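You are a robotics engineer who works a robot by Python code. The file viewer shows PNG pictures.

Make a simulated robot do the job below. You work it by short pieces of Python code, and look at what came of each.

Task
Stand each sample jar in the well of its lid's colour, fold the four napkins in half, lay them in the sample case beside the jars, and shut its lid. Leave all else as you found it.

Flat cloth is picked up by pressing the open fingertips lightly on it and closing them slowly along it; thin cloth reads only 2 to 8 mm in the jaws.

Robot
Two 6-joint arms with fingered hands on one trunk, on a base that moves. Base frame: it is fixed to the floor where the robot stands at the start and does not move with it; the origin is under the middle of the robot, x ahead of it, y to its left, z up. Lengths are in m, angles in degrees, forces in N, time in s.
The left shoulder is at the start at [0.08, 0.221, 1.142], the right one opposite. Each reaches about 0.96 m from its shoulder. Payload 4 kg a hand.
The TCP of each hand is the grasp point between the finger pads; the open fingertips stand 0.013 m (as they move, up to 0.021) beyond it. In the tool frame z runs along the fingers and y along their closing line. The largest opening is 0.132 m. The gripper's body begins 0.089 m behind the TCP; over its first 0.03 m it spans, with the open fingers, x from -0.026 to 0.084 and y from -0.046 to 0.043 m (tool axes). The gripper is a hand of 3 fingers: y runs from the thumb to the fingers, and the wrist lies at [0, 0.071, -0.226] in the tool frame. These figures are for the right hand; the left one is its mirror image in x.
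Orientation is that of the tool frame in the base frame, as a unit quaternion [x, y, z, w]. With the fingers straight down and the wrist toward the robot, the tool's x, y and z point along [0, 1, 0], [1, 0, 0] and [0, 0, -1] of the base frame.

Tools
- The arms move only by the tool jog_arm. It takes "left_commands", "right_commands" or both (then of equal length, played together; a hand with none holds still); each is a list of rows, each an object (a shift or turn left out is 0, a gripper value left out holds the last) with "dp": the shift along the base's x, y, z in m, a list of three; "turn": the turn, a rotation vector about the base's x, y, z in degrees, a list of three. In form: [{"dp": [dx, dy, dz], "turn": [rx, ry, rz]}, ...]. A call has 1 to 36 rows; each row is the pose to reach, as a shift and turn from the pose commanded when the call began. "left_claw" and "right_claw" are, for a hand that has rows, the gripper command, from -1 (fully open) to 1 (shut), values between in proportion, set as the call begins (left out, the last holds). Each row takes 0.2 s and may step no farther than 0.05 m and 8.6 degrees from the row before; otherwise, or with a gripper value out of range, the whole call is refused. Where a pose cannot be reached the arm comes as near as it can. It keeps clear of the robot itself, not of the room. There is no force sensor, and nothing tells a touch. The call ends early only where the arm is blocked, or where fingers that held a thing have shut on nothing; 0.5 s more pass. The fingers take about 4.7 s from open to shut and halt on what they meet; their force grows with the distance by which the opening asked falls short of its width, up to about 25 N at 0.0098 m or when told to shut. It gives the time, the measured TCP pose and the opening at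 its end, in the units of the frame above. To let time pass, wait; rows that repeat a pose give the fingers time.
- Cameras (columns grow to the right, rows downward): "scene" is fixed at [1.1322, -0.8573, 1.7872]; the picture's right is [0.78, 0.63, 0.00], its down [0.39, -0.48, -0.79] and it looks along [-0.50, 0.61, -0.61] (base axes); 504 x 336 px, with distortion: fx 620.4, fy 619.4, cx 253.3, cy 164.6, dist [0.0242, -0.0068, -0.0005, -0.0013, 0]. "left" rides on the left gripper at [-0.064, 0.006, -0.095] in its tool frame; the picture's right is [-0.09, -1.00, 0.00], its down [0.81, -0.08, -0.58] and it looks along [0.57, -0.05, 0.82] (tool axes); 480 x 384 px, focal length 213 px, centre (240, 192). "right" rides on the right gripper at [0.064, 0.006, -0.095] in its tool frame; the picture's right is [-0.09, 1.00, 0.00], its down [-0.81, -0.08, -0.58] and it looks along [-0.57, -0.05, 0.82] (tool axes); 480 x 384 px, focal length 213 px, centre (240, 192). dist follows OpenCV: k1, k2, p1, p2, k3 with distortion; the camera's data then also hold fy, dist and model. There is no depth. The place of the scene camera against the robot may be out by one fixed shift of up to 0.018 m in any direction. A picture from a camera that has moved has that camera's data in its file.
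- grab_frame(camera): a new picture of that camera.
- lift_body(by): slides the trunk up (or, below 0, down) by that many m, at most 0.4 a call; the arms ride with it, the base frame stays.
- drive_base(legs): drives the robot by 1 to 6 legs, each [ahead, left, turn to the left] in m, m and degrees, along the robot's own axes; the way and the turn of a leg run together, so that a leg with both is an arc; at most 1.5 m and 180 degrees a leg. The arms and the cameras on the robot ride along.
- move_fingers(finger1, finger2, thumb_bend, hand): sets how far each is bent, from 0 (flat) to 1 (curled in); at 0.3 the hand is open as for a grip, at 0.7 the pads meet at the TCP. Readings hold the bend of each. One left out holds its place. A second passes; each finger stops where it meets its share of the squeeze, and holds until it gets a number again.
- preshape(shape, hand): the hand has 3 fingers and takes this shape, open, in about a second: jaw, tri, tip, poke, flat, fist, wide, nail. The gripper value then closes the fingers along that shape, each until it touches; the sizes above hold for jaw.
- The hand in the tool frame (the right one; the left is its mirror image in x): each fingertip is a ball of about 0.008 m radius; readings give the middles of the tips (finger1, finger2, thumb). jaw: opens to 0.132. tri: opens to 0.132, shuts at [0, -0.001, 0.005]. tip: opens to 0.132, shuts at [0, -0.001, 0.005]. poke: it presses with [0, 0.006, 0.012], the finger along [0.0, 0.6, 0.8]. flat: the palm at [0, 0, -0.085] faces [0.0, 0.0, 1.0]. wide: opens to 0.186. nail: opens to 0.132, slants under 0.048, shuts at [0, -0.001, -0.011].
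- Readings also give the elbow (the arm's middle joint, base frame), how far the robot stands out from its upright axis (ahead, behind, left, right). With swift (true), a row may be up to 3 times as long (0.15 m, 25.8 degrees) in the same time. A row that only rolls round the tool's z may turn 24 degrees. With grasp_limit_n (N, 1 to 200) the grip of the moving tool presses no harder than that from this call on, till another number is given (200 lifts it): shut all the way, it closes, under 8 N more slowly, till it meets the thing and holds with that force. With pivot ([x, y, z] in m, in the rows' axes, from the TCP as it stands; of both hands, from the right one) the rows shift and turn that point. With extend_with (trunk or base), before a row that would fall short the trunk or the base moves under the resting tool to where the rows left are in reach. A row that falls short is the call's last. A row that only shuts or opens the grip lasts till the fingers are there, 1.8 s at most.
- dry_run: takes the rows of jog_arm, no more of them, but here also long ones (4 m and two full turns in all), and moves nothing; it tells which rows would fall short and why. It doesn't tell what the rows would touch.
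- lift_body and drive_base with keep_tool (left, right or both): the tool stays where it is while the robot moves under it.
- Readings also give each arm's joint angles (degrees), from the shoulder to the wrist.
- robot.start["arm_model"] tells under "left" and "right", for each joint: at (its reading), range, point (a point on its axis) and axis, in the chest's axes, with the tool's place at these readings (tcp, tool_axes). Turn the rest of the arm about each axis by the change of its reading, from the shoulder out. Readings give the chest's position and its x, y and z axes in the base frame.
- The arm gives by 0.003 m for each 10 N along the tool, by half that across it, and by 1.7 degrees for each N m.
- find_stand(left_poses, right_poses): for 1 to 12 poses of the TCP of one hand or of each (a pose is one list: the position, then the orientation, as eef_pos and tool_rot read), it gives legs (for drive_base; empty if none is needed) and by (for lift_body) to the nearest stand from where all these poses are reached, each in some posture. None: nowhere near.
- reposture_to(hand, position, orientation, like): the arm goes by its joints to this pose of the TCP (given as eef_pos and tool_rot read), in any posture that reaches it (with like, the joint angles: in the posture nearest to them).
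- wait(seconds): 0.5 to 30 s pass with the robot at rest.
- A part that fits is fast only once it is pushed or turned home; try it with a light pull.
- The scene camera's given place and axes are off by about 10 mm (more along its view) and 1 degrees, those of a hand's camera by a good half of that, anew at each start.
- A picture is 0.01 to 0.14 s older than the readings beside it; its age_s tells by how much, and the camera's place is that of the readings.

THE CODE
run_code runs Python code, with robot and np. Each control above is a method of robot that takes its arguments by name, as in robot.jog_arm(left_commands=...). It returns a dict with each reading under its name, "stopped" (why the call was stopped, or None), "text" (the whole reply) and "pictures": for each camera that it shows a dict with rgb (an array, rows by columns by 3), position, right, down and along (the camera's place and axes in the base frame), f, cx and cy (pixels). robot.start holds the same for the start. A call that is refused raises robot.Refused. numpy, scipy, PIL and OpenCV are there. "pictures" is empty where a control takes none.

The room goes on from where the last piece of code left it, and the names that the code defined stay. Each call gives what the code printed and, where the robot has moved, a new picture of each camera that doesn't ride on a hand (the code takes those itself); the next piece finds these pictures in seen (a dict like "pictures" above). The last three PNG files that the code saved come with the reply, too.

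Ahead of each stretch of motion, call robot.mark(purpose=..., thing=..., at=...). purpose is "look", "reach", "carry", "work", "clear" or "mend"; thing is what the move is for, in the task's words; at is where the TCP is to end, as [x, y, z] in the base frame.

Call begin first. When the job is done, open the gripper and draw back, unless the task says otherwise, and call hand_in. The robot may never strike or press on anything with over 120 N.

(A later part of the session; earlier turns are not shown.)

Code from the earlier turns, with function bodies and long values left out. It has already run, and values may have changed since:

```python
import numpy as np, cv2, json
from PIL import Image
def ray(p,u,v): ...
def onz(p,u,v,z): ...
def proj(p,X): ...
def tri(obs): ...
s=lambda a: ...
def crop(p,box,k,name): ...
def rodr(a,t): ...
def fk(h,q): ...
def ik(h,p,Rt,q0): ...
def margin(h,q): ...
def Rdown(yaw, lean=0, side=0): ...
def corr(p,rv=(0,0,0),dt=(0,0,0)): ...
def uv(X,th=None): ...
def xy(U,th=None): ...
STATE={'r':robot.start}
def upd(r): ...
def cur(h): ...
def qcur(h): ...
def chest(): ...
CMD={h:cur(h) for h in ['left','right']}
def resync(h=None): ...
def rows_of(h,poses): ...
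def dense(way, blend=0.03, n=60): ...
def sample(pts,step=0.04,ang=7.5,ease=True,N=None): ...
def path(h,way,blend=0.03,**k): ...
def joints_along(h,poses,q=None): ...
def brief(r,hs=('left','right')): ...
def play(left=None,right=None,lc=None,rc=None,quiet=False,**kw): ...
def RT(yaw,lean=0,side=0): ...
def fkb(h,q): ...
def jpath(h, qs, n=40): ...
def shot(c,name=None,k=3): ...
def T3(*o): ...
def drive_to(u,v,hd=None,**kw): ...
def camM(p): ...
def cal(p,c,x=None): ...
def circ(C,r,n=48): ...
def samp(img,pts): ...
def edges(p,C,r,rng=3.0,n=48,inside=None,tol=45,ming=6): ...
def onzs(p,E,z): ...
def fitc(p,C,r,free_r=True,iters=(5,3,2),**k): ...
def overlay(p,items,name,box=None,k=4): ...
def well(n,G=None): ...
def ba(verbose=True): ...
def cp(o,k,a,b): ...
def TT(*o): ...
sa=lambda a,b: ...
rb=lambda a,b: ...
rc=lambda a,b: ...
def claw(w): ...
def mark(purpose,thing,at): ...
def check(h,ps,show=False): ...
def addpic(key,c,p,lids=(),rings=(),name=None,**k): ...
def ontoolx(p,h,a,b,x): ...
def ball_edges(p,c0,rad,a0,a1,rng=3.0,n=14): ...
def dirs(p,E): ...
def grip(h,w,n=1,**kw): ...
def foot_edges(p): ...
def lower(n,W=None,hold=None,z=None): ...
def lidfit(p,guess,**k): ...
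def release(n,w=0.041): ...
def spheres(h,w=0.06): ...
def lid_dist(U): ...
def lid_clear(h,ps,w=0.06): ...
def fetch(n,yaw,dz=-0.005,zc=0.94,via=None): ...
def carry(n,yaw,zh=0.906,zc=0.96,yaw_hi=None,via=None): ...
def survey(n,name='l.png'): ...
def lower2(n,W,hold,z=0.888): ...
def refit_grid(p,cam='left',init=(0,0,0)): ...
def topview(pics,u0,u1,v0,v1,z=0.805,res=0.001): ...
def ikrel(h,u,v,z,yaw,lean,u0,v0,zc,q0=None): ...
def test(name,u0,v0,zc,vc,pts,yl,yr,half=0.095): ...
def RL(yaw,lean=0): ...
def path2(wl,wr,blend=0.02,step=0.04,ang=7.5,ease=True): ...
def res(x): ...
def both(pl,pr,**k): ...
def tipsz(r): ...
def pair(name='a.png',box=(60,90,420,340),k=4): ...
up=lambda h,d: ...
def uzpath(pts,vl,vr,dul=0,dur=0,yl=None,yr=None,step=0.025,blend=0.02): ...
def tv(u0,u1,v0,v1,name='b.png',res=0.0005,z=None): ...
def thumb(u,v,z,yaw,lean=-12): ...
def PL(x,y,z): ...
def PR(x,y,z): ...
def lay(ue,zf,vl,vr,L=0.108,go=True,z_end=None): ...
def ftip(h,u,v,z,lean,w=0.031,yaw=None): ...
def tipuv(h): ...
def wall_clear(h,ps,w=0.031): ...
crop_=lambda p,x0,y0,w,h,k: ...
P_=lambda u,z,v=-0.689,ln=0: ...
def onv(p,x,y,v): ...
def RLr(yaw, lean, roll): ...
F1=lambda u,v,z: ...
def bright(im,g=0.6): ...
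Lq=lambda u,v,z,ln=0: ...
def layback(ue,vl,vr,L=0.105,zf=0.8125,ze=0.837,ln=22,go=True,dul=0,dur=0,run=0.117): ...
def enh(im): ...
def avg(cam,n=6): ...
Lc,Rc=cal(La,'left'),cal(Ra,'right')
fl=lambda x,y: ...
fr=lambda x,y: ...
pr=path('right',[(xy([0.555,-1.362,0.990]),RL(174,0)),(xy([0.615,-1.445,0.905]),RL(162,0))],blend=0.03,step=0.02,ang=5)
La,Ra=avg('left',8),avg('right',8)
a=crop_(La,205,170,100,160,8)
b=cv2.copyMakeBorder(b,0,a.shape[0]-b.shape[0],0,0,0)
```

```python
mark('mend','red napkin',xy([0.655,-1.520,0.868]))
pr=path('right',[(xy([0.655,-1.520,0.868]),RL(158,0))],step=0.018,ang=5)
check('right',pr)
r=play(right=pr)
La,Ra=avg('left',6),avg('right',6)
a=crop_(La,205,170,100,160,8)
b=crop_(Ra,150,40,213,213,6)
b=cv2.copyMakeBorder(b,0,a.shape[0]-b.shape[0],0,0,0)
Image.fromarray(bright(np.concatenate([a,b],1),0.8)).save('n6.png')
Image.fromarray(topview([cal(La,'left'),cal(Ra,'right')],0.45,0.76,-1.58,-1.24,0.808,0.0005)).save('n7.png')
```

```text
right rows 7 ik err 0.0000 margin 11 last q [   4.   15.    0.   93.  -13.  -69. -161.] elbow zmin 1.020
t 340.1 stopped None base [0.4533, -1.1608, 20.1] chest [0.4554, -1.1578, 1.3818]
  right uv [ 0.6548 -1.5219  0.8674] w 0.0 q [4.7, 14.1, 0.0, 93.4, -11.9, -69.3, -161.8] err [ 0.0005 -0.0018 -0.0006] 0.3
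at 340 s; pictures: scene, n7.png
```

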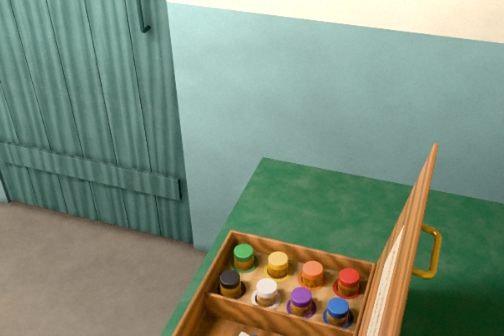

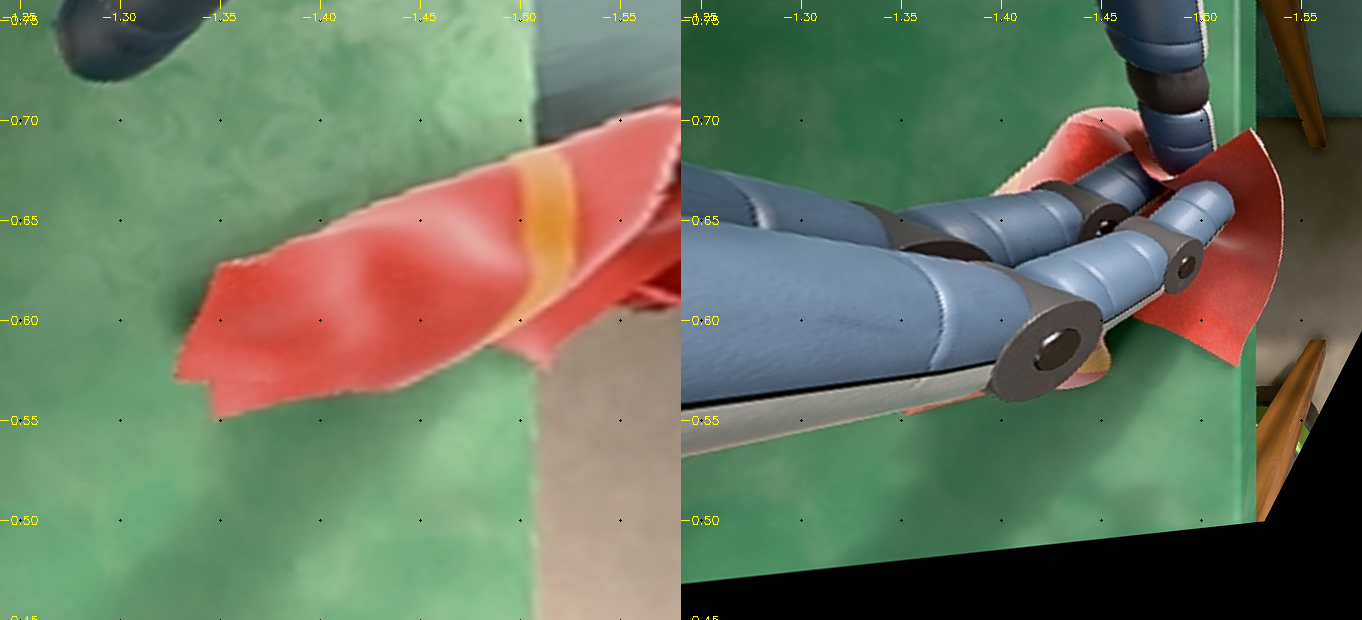

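View /workdir/runs/start0/n6.png

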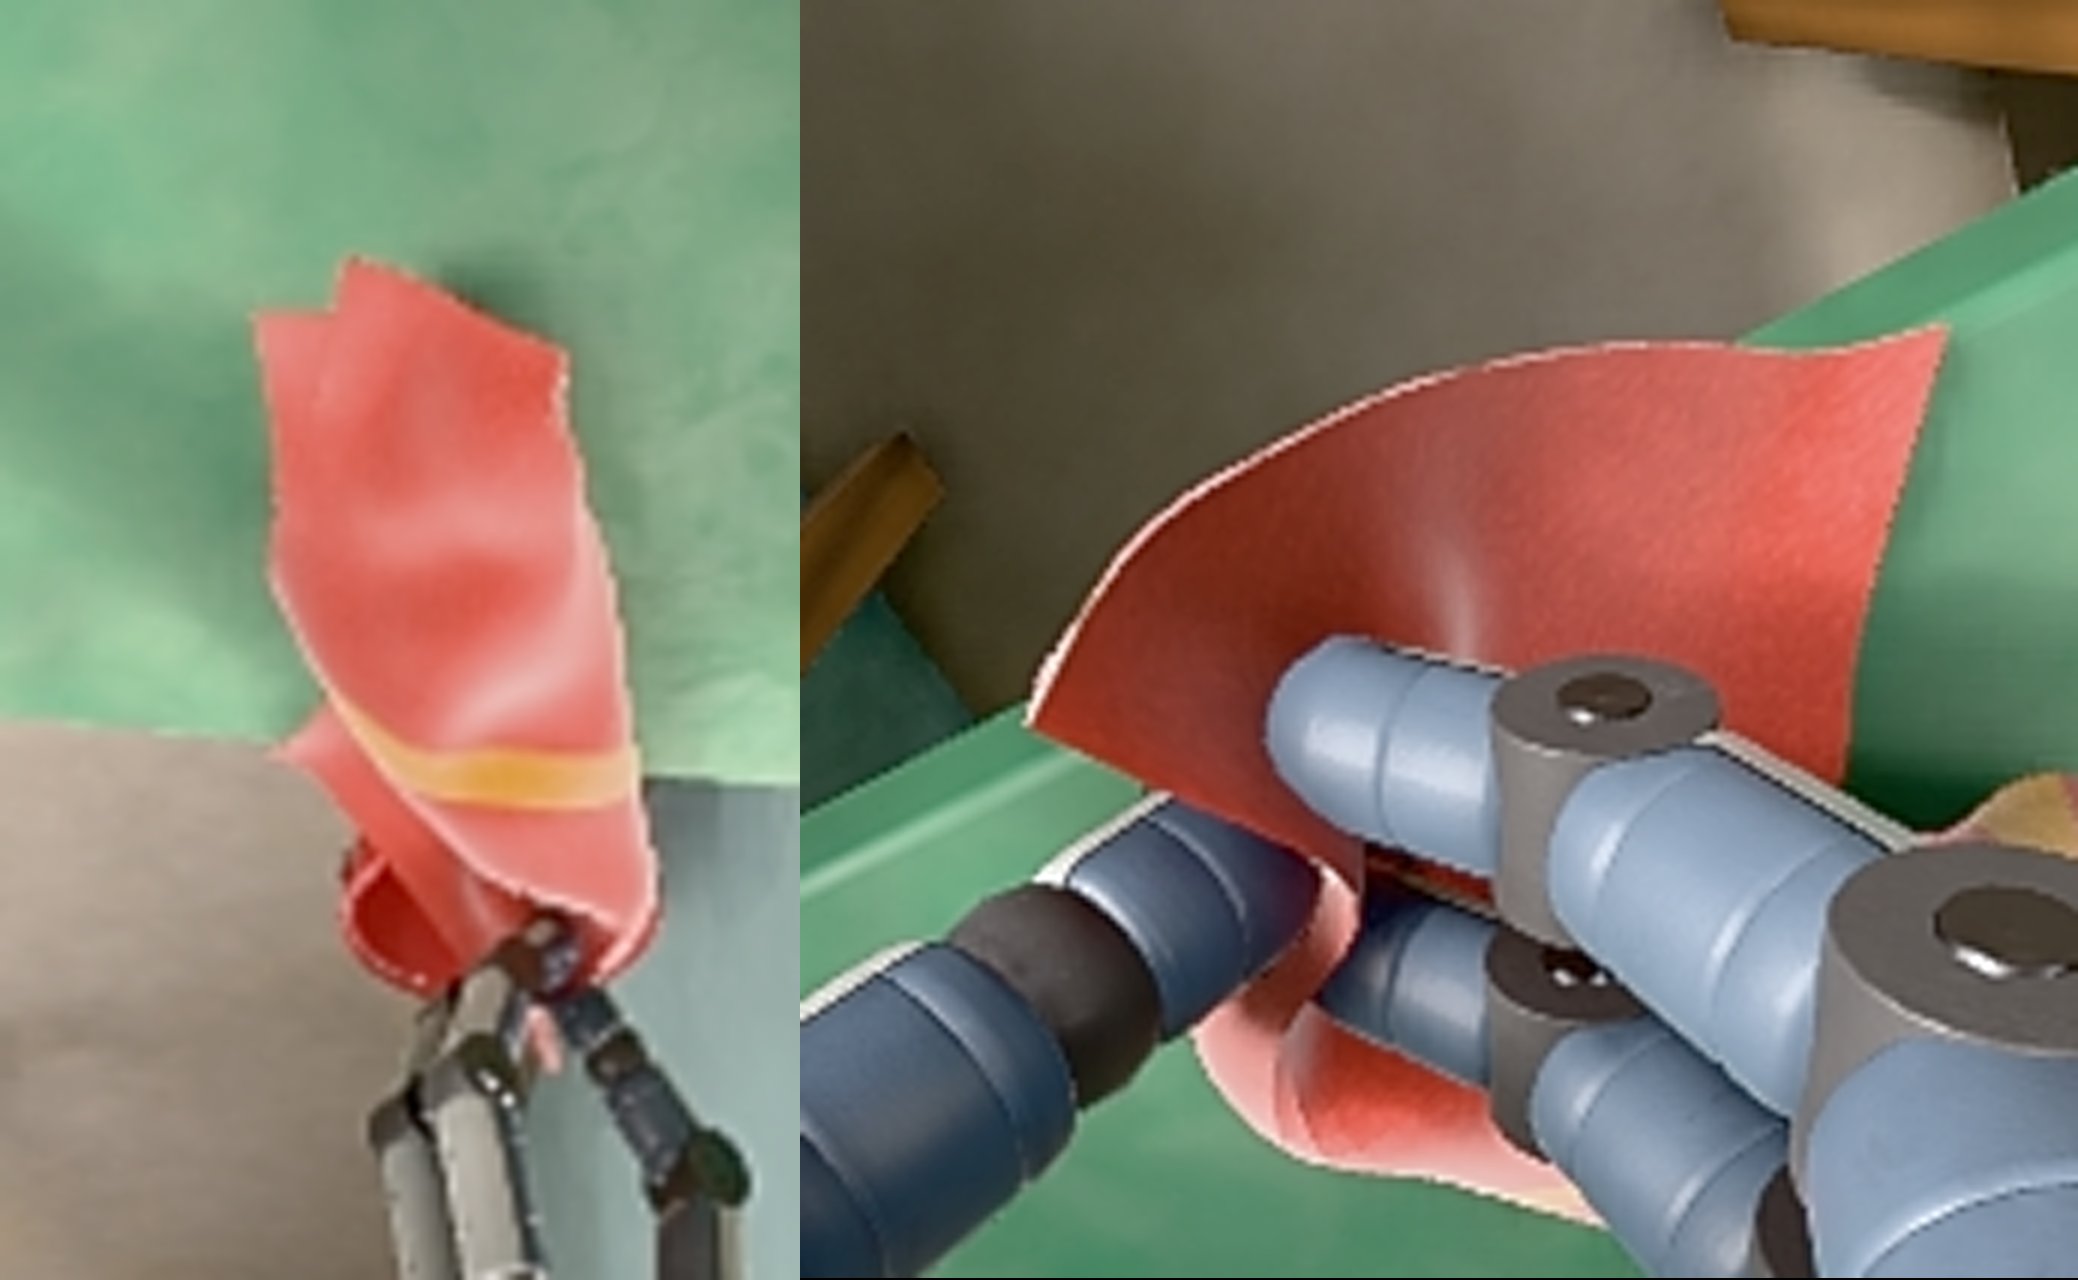

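```python
La0=La
mark('mend','red napkin',xy([0.605,-1.275,0.885]))
pl=path('left',[(xy([0.605,-1.275,0.885]),RL(-170,0))],step=0.035,ang=5)
check('left',pl)
r=play(left=pl,lc=claw(0.085))
La=avg('left',6)
Image.fromarray(bright(crop_(La,130,150,230,200,6),0.75)).save('n8.png')
```

```text
left rows 8 ik err 0.0000 margin 9 last q [ -33.   19.    0.   89.  -26.  -78. -139.] elbow zmin 1.025
t 342.9 stopped None base [0.4533, -1.1608, 20.1] chest [0.4558, -1.1582, 1.3818]
  left uv [ 0.6044 -1.2758  0.8856] w 0.0849 q [-33.2, 18.9, 0.0, 89.8, -26.3, -78.3, -138.9] err [-0.0003 -0.001   0.0006] 0.2
at 343 s; pictures: scene, n8.png
```

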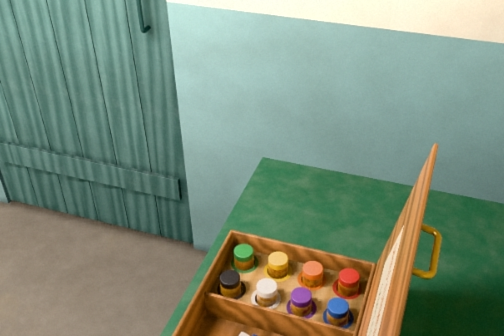

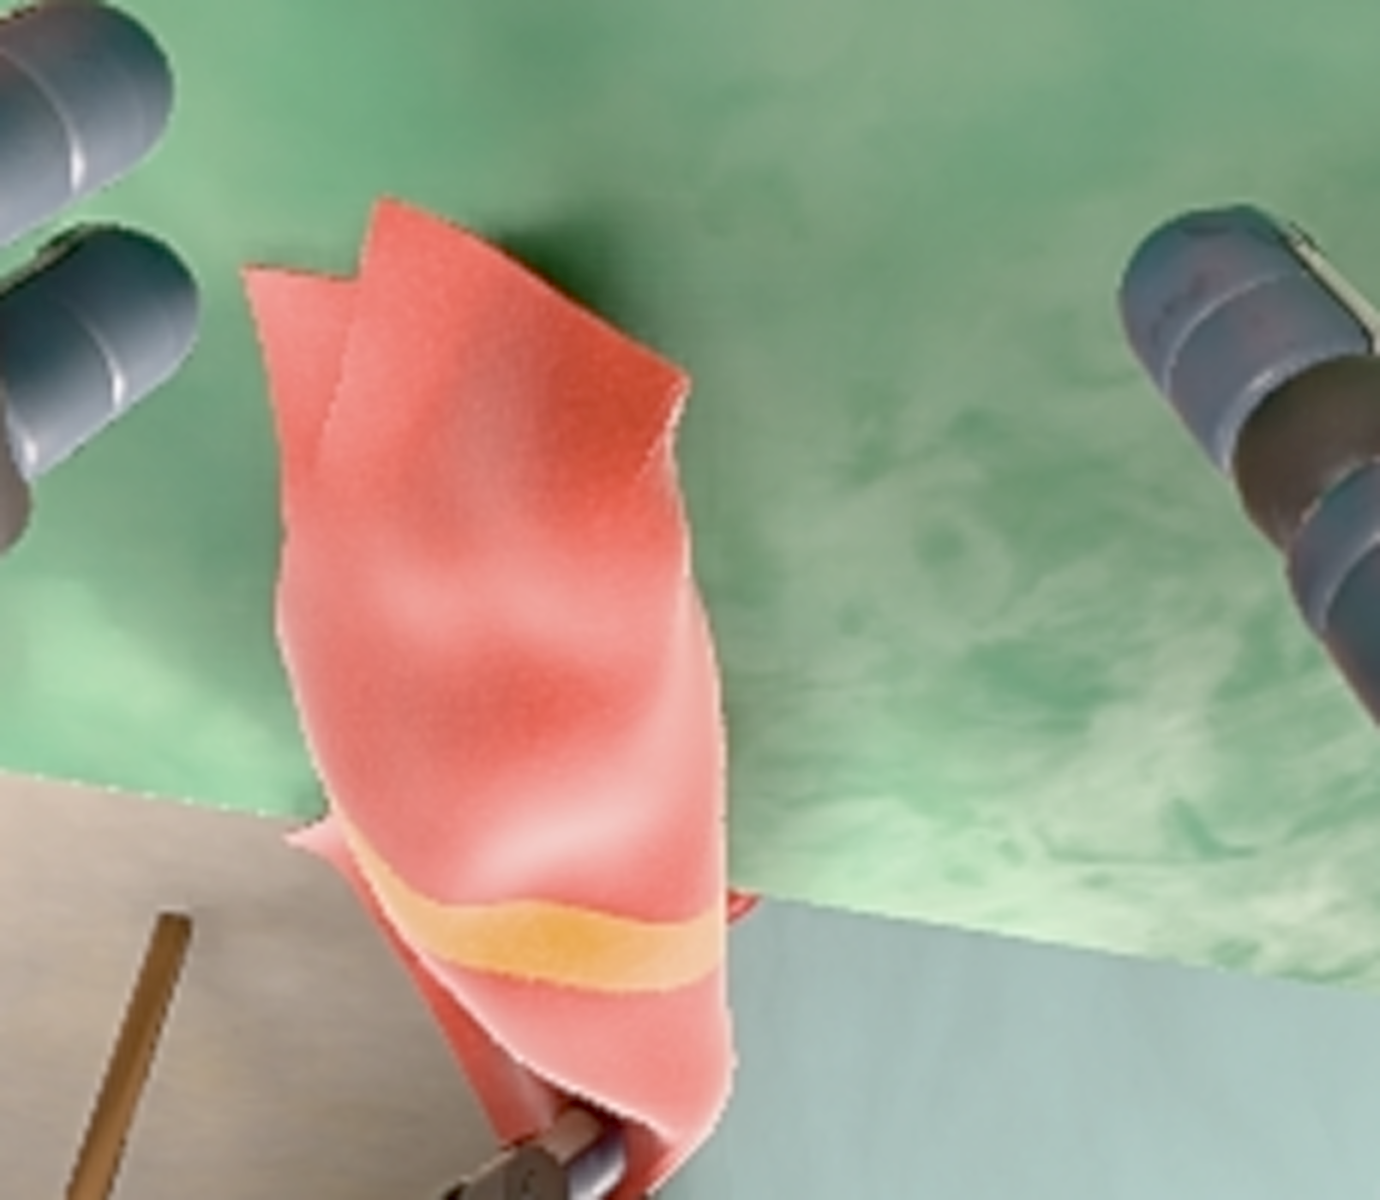

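```python
La1=La
mark('mend','red napkin',xy([0.610,-1.285,0.830]))
pl=path('left',[(xy([0.610,-1.285,0.830]),RLr(-170,0,25))],step=0.025,ang=6)
check('left',pl)
r=play(left=pl)
La=avg('left',6)
Image.fromarray(bright(crop_(La,130,150,230,230,6),0.7)).save('n9.png')
print(uv(La['position']))
```

```text
left rows 6 ik err 0.0000 margin 34 last q [ -23.   12.    0.   87.   -3.  -57. -138.] elbow zmin 1.023
t 344.5 stopped None base [0.4533, -1.1608, 20.1] chest [0.4555, -1.1579, 1.3818]
  left uv [ 0.6098 -1.2858  0.8304] w 0.0849 q [-23.8, 11.9, 0.0, 87.6, -3.1, -57.4, -137.3] err [ 0.     -0.0008  0.0004] 0.2
[ 0.5927 -1.1899  0.8905]
at 344 s; pictures: scene, n9.png
```

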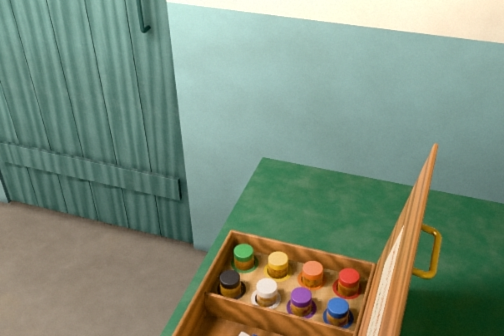

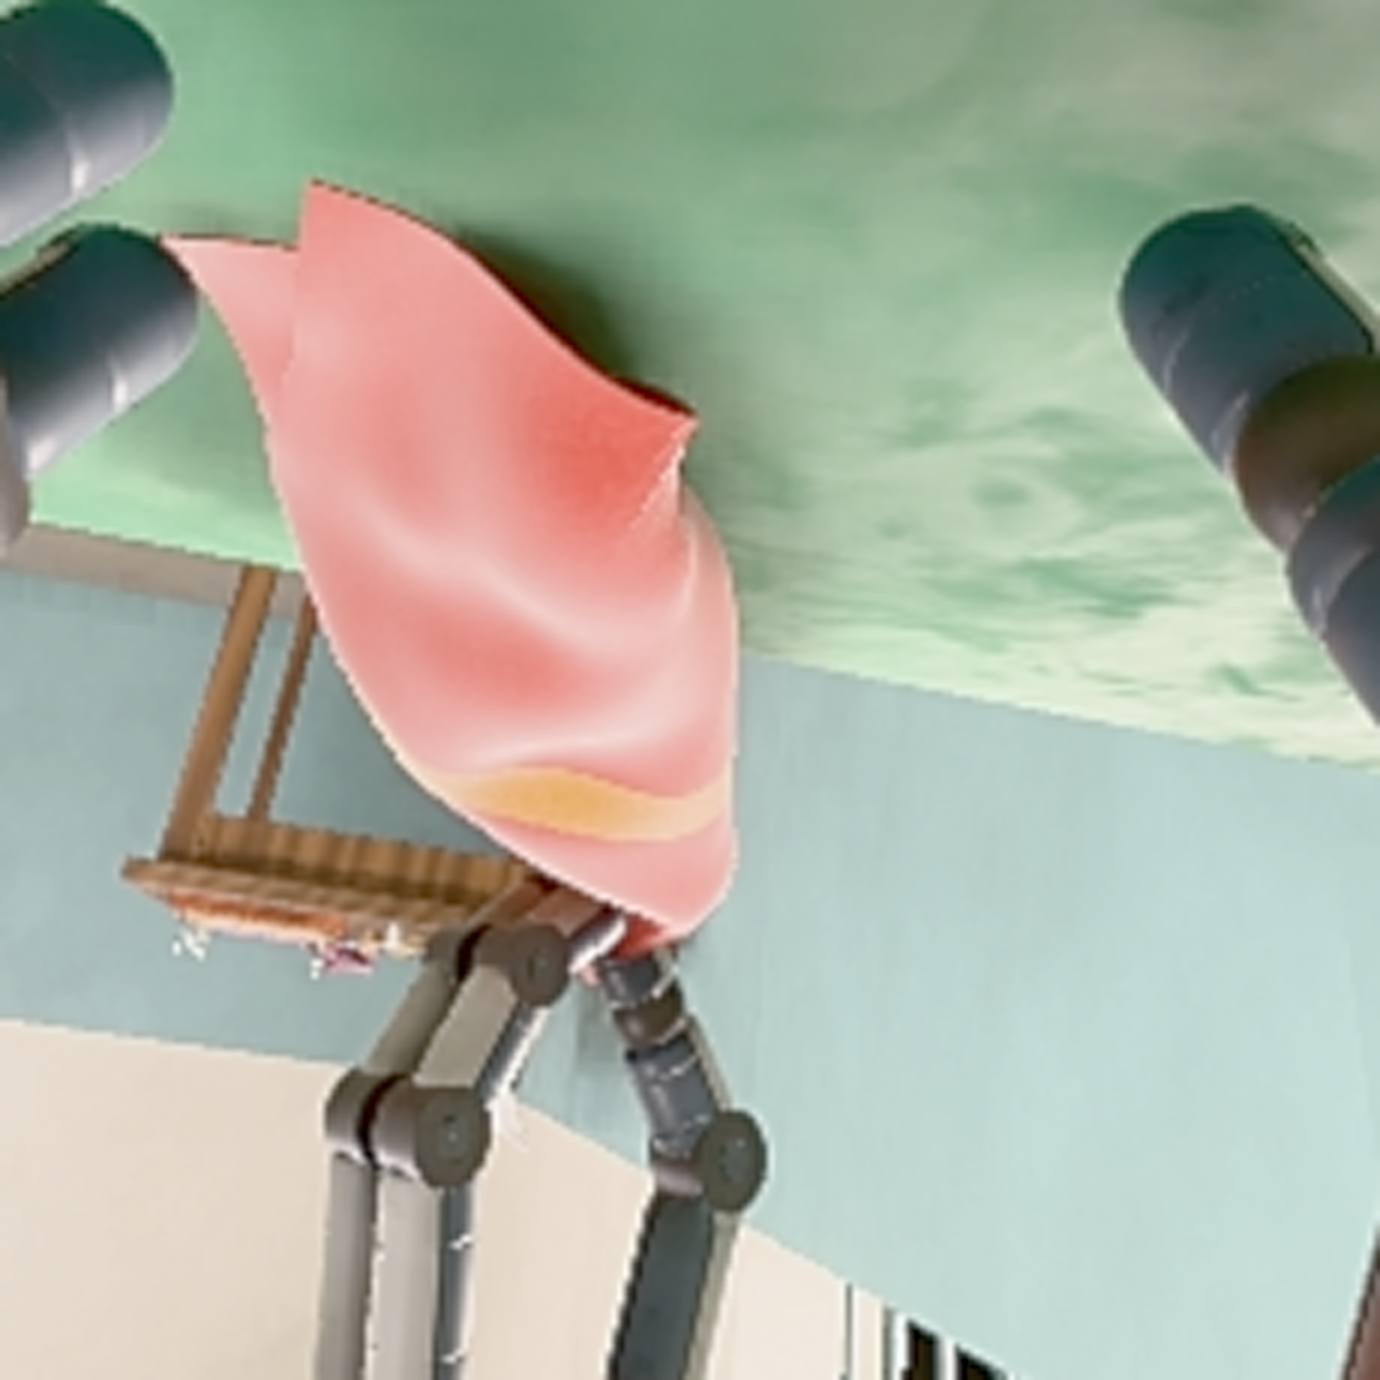

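```python
f6=lambda x,y:(130+x/6-0.42,150+y/6-0.42)
A,B=cal(La1,'left'),cal(La,'left')
for n,a,b in (('vertex',(690,378),(696,420)),('top corner',(385,198),(312,182)),('low corner',(243,268),(160,238)),('stripe far',(725,935),(732,785)),('notch',(672,445),(680,470))):
    print(n,TT((A,f6(*a)),(B,f6(*b))))
Image.fromarray(enh(bright(crop_(La,175,170,90,90,14),0.4))).save('o1.png')
```

```text
vertex (array([ 0.6259, -1.3417,  0.8193]), array([0.0001, 0.0001]))
top corner (array([ 0.5712, -1.3323,  0.8025]), array([0.0003, 0.0003]))
low corner (array([ 0.551 , -1.3507,  0.8053]), array([0.0002, 0.0002]))
stripe far (array([ 0.6682, -1.4619,  0.8432]), array([0.0003, 0.0003]))
notch (array([ 0.627 , -1.3549,  0.8213]), array([0.0004, 0.0004]))
at 344 s; pictures: o1.png
```

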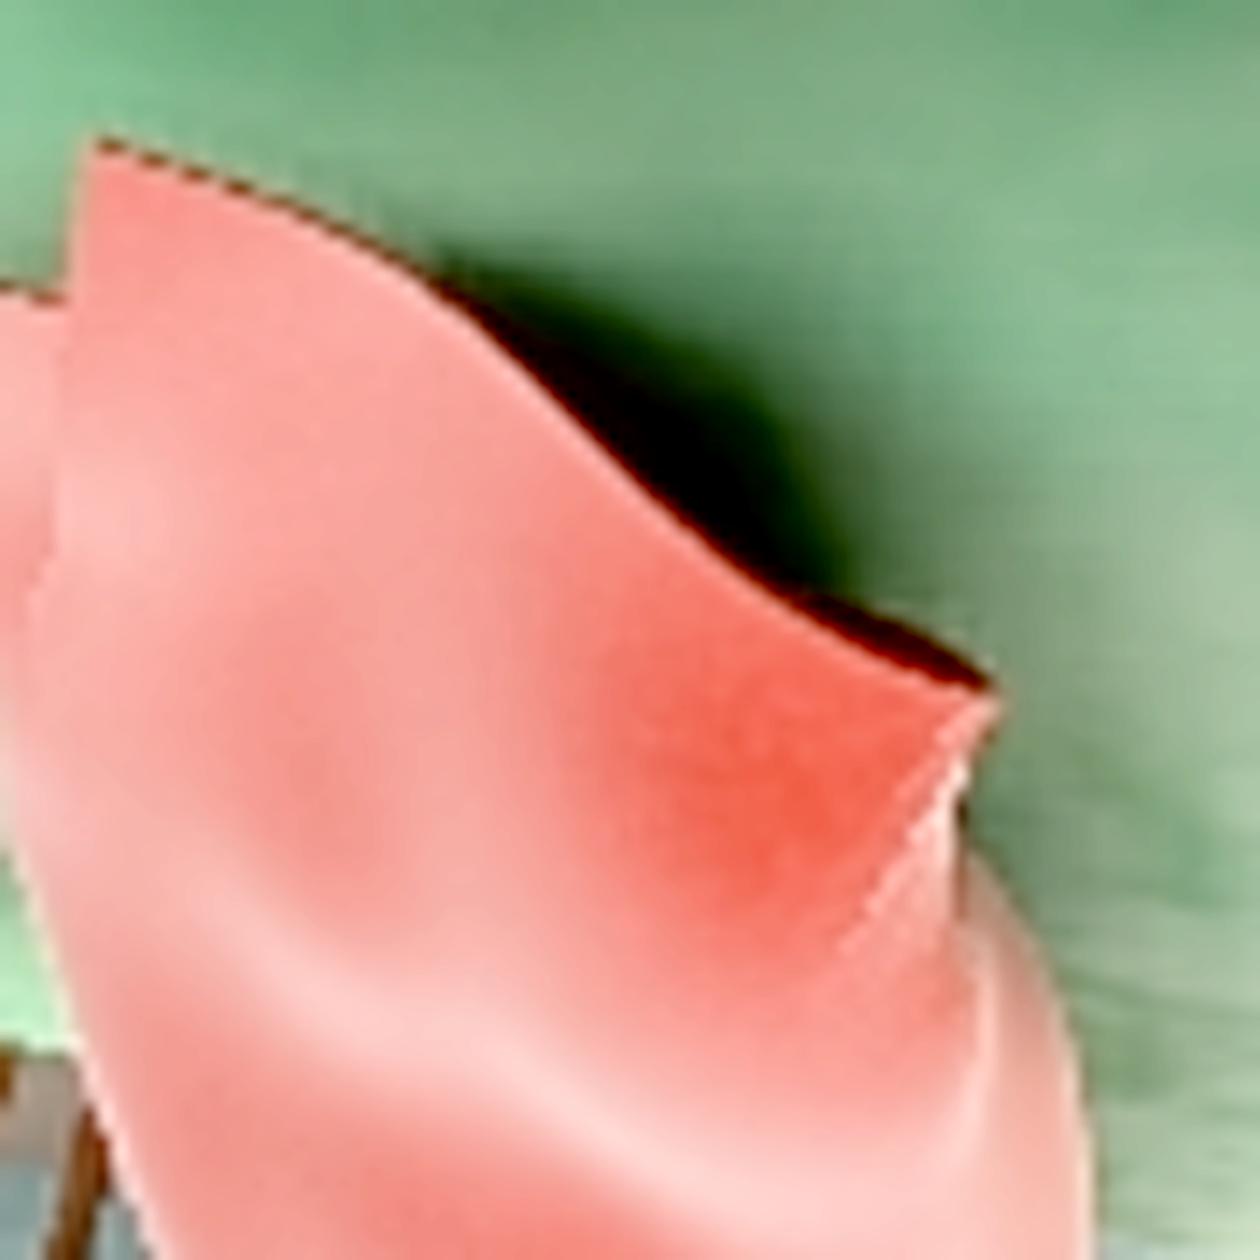

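```python
Image.fromarray(topview([A],0.52,0.68,-1.46,-1.30,0.807,0.0002)).save('o2.png')
print(STATE['r']['left_fingertips'],[k for k in STATE['r'] if 'left' in k])
for u in (0.54,0.43):
    for yaw in (-170,-178):
        q=ik('left',xy([u,-1.345,0.82]),RL(yaw,-10)) if False else None
        print(u,yaw);check('left',path('left',[(xy([u,-1.345,0.82]),RL(yaw,-10))]))
```

```text
[[-0.0124, 0.0498, 0.0047], [0.0116, 0.0505, 0.0046], [0.0002, -0.0497, 0.0037]] ['left_eef_pos', 'left_tool_rot', 'left_grip_width', 'left_shape', 'left_bend', 'left_fingertips', 'left_joint angles', 'left_elbow', "left joints allow a turn about the tool's z of", 'trunk travel left (down, up)']
0.54 -170
left rows 6 ik err 0.0000 margin 36 last q [ -41.   22.    0.   76.  -24.  -79. -129.] elbow zmin 1.025
0.54 -178
left rows 6 ik err 0.0000 margin 35 last q [ -40.   20.    0.   78.  -20.  -76. -137.] elbow zmin 1.025
0.43 -170
left rows 7 ik err 0.0000 margin 27 last q [ -50.    9.    0.   93.  -26.  -88. -123.] elbow zmin 1.017
0.43 -178
left rows 7 ik err 0.0000 margin 31 last q [ -50.    8.    0.   95.  -23.  -84. -130.] elbow zmin 1.015
at 344 s; pictures: o2.png
```

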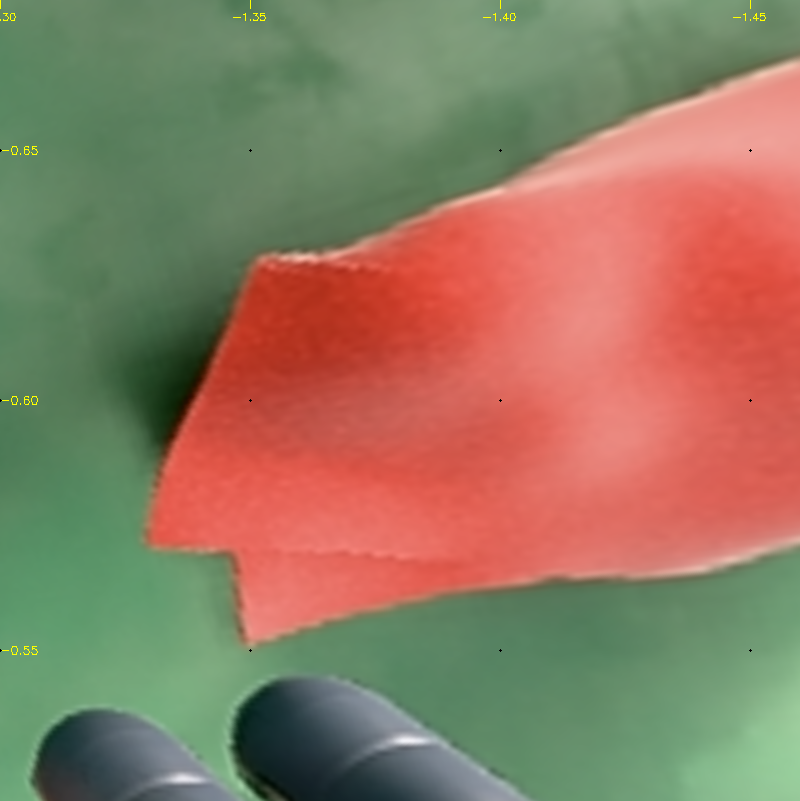

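```python
mark('mend','red napkin',xy([0.43,-1.34,0.82]))
r=upd(robot.move_fingers(finger1=0.675,finger2=0.675,thumb_bend=0.52,hand='left'))
tips=np.array(r['left_fingertips']);print(tips)
def thumb_at(u,v,z,Rm,t=None): 
    t=np.array(STATE['r']['left_fingertips'])[2] if t is None else t
    return (xy([u,v,z])-Rm@t,Rm)
Rm=RL(-174,-10)
print([uv(thumb_at(0.577,-1.356,0.8098,Rm)[0]+Rm@t) for t in tips])
pl=path('left',[thumb_at(0.579,-1.340,0.842,Rm),thumb_at(0.577,-1.357,0.828,Rm)],step=0.025,blend=0.012,ang=6)
check('left',pl)
r=play(left=pl)
print(tipuv('left'))
La=avg('left',4)
Image.fromarray(bright(crop_(La,130,120,260,220,5),0.7)).save('o3.png')
```

```text
[[-0.0121  0.0135  0.0047]
 [ 0.0121  0.0151  0.0062]
 [ 0.0004 -0.0389  0.004 ]]
[array([ 0.5243, -1.349 ,  0.8184]), array([ 0.5249, -1.3733,  0.8167]), array([ 0.577 , -1.356 ,  0.8098])]
left rows 7 ik err 0.0000 margin 34 last q [ -42.   23.    0.   77.  -23.  -80. -133.] elbow zmin 1.025
t 347.8 stopped None base [0.4533, -1.1608, 20.1] chest [0.4556, -1.1584, 1.3819]
  left uv [ 0.539  -1.3613  0.8397] w 0.0384 q [-42.3, 22.5, 0.0, 78.1, -22.7, -80.6, -133.2] err [-0.0003 -0.0008  0.001 ] 0.2
[[ 0.5245 -1.3506  0.8371]
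 [ 0.5258 -1.3741  0.8364]
 [ 0.5765 -1.3577  0.829 ]]
at 348 s; pictures: scene, o3.png
```

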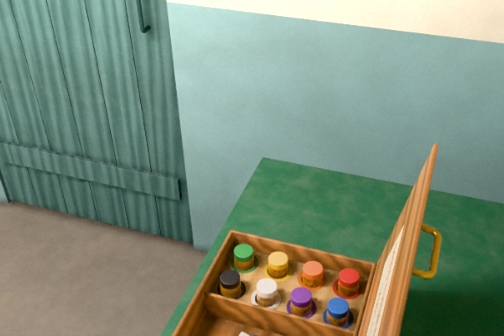

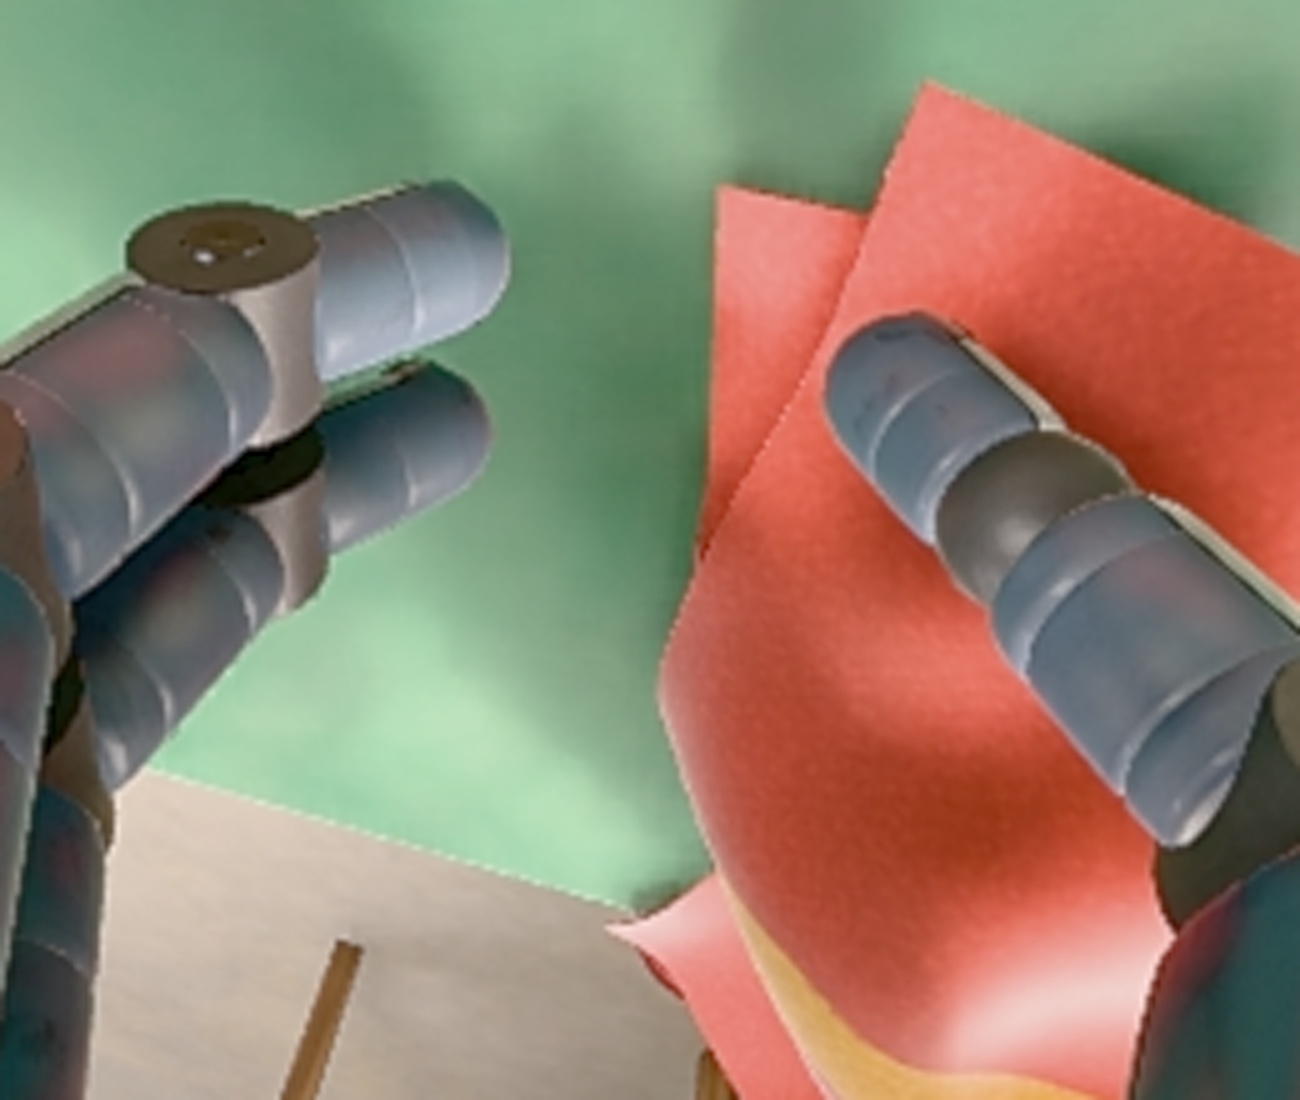

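```python
tt=np.array(STATE['r']['left_fingertips'])[2]
pl=path('left',[thumb_at(0.577,-1.357,0.8088,Rm,tt)],step=0.008)
pr=[CMD['right']]*len(pl)
d_l=sample(dense([pl[-1],thumb_at(0.467,-1.337,0.8088,Rm,tt)],0.01),0.014,6,True,10)
d_r=sample(dense([pr[-1],(xy([0.570,-1.500,0.868]),RL(160,0))],0.01),0.014,6,True,10)
check('left',pl+d_l);check('right',pr+d_r)
r=both(pl+d_l,pr+d_r)
print(tipuv('left'))
La,Ra=avg('left',4),avg('right',4)
Image.fromarray(bright(np.concatenate([cv2.resize(p['rgb'],None,fx=2.2,fy=2.2,interpolation=cv2.INTER_CUBIC) for p in (La,Ra)],1),0.8)).save('o4.png')
Image.fromarray(topview([cal(La,'left'),cal(Ra,'right')],0.40,0.68,-1.56,-1.26,0.808,0.0004)).save('o5.png')
```

```text
left rows 14 ik err 0.0000 margin 30 last q [ -50.    8.    0.   95.  -25.  -85. -127.] elbow zmin 1.016
right rows 14 ik err 0.0000 margin 10 last q [   2.    2.    0.  109.  -12.  -73. -162.] elbow zmin 1.008
t 351.0 stopped None base [0.4533, -1.1608, 20.1] chest [0.4546, -1.1585, 1.3819]
  left uv [ 0.4309 -1.3419  0.8217] w 0.0403 q [-50.0, 7.9, 0.0, 95.3, -25.2, -85.6, -127.1] err [ 0.0017 -0.0007  0.0022] 0.5
  right uv [ 0.5699 -1.5023  0.868 ] w 0.0 q [3.1, 1.4, 0.0, 109.5, -11.4, -72.6, -162.8] err [ 0.0007 -0.0022  0.    ] 0.3
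[[ 0.4164 -1.3312  0.819 ]
 [ 0.4176 -1.3547  0.8184]
 [ 0.4703 -1.3382  0.8113]]
at 351 s; pictures: scene, o5.png
```

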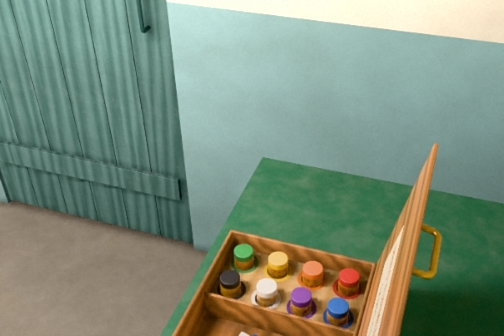

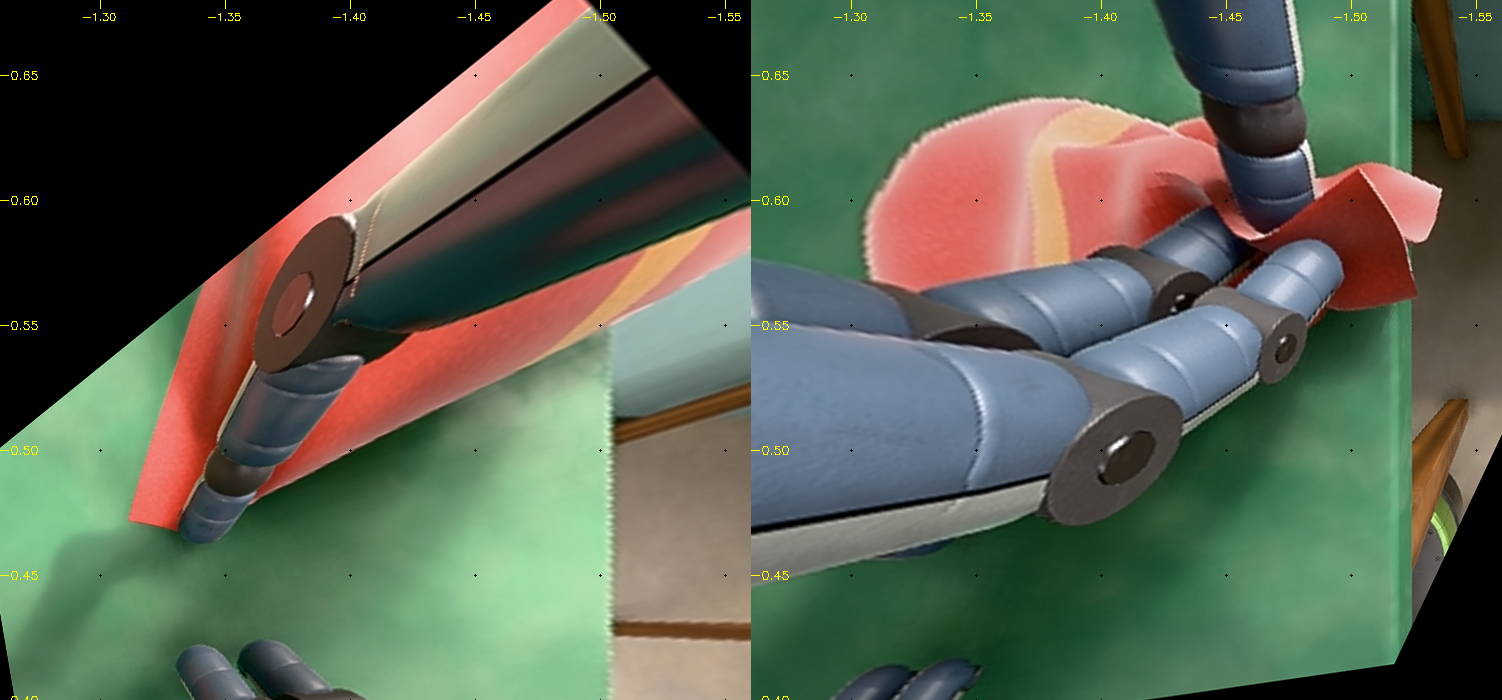

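View /workdir/runs/start0/o4.png

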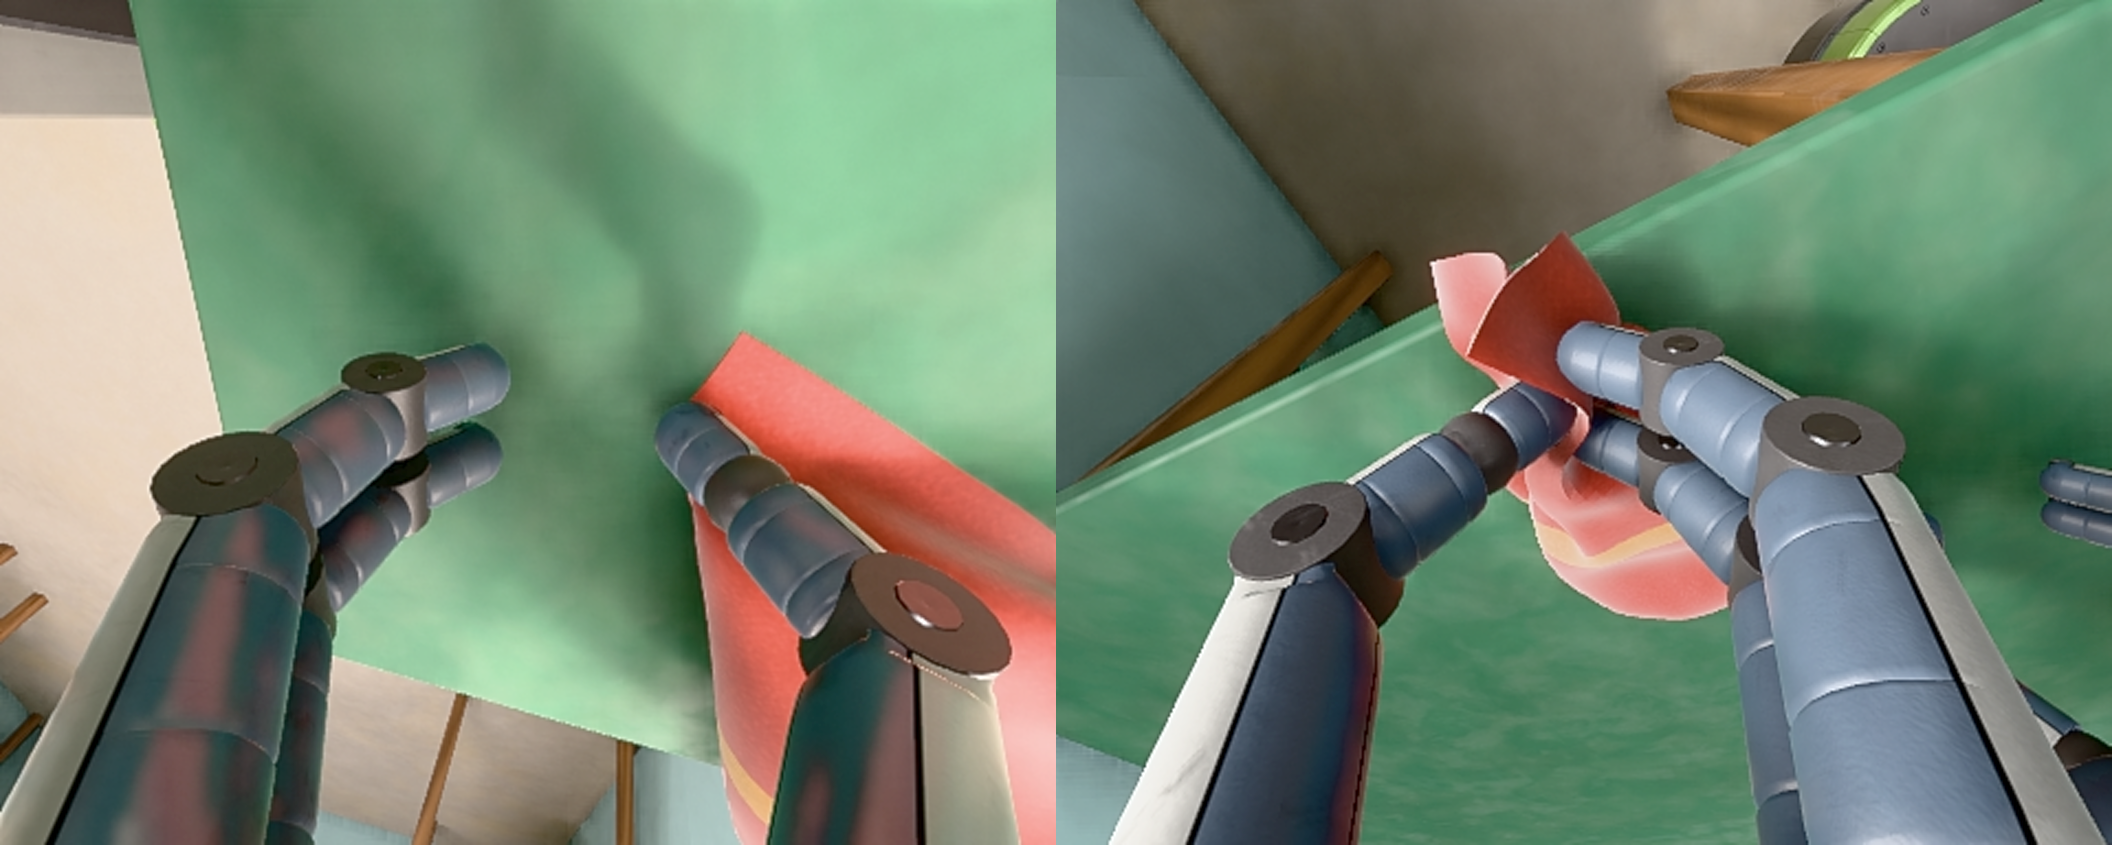

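```python
mark('mend','red napkin',xy([0.545,-1.285,0.865]))
P0=uv(CMD['left'][0])
pl=path('left',[(xy([P0[0],P0[1]+0.003,0.85]),Rm),(xy([0.545,-1.285,0.865]),RLr(-174,-3,15))],step=0.03,blend=0.015,ang=6)
check('left',pl)
r=play(left=pl)
La,Ra=avg('left',4),avg('right',4)
Image.fromarray(bright(np.concatenate([cv2.resize(p['rgb'],None,fx=2.2,fy=2.2,interpolation=cv2.INTER_CUBIC) for p in (La,Ra)],1),0.8)).save('o6.png')
```

```text
left rows 7 ik err 0.0000 margin 27 last q [ -30.    8.    0.  100.  -10.  -72. -140.] elbow zmin 1.015
t 353.8 stopped None base [0.4533, -1.1608, 20.1] chest [0.4549, -1.1582, 1.3819]
  left uv [ 0.5443 -1.2862  0.8652] w 0.0384 q [-30.7, 7.7, 0.0, 101.1, -10.8, -72.2, -139.1] err [-0.0003 -0.0013  0.0002] 0.2
at 354 s; pictures: scene
```

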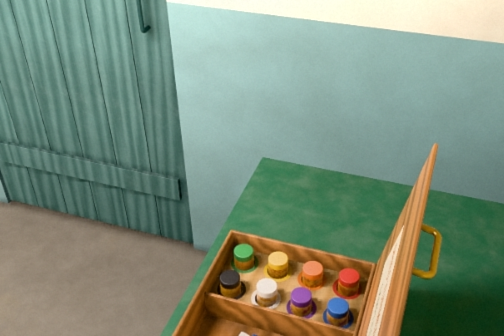

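View /workdir/runs/start0/o6.png

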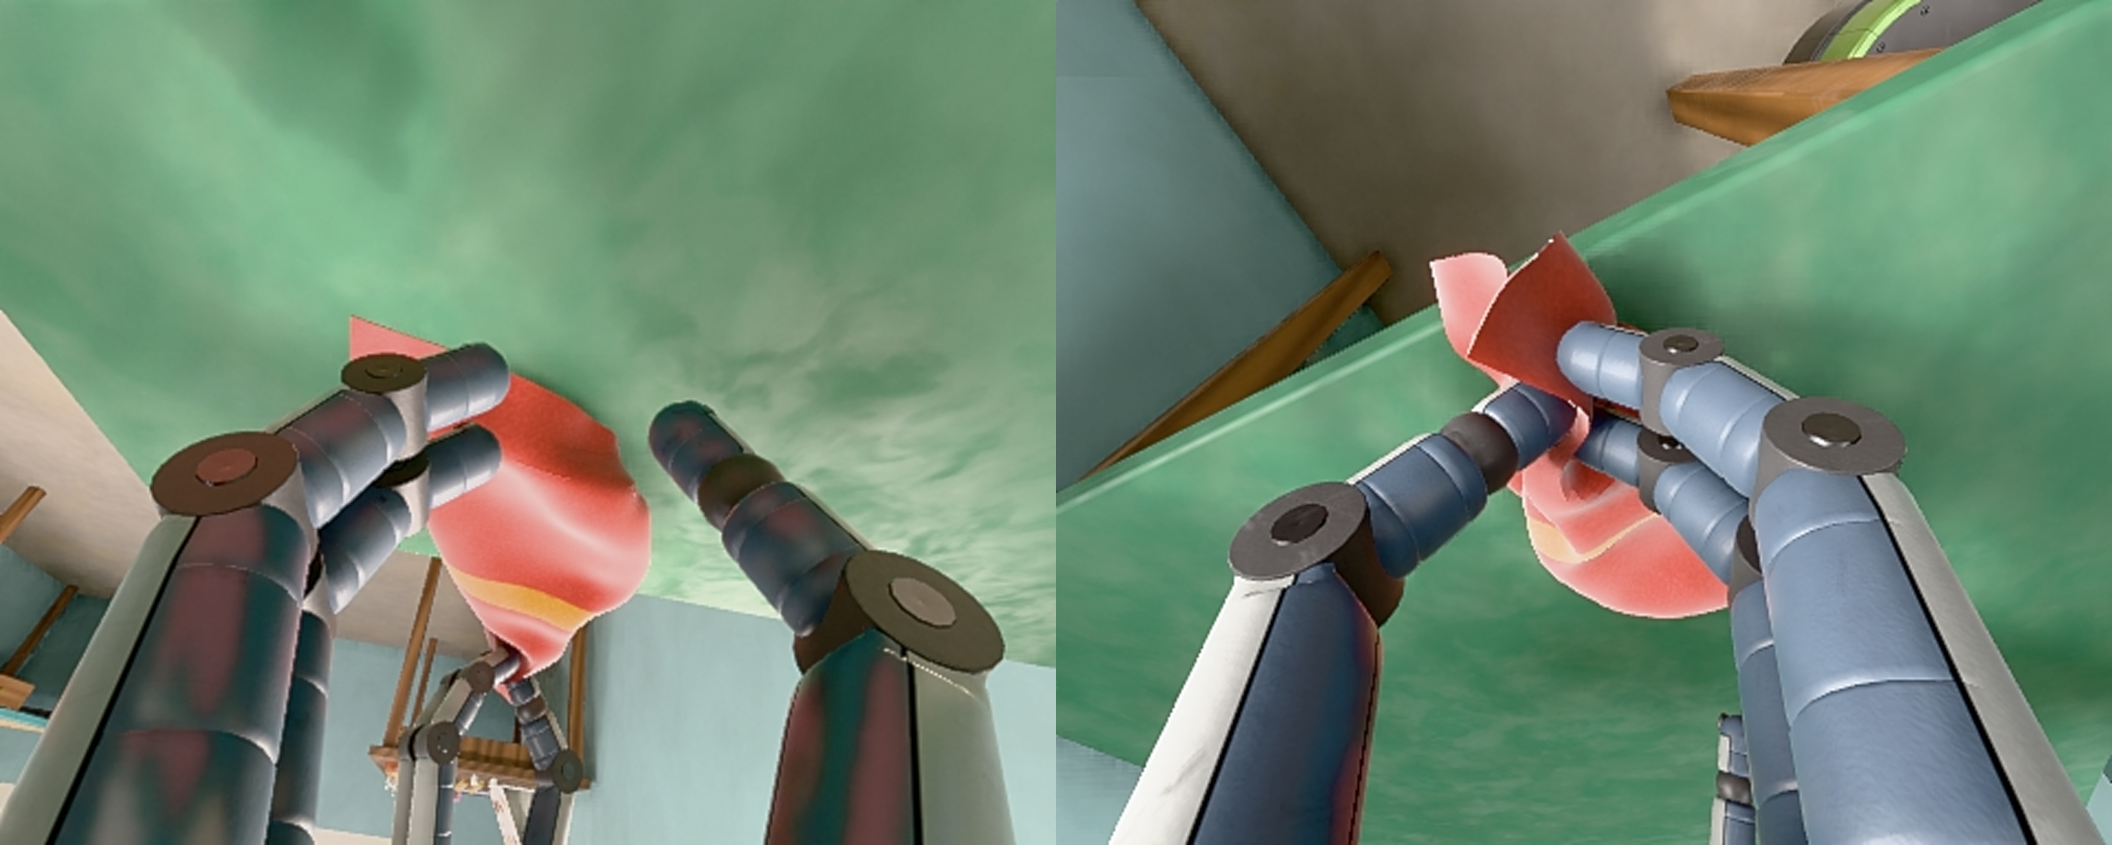

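```python
La=avg('left',8)
Image.fromarray(bright(crop_(La,145,130,170,190,7),0.7)).save('o7.png')
Image.fromarray(topview([cal(La,'left'),cal(Ra,'right')],0.43,0.68,-1.56,-1.28,0.808,0.0004)).save('o8.png')
```

```text
at 354 s; pictures: o7.png, o8.png
```

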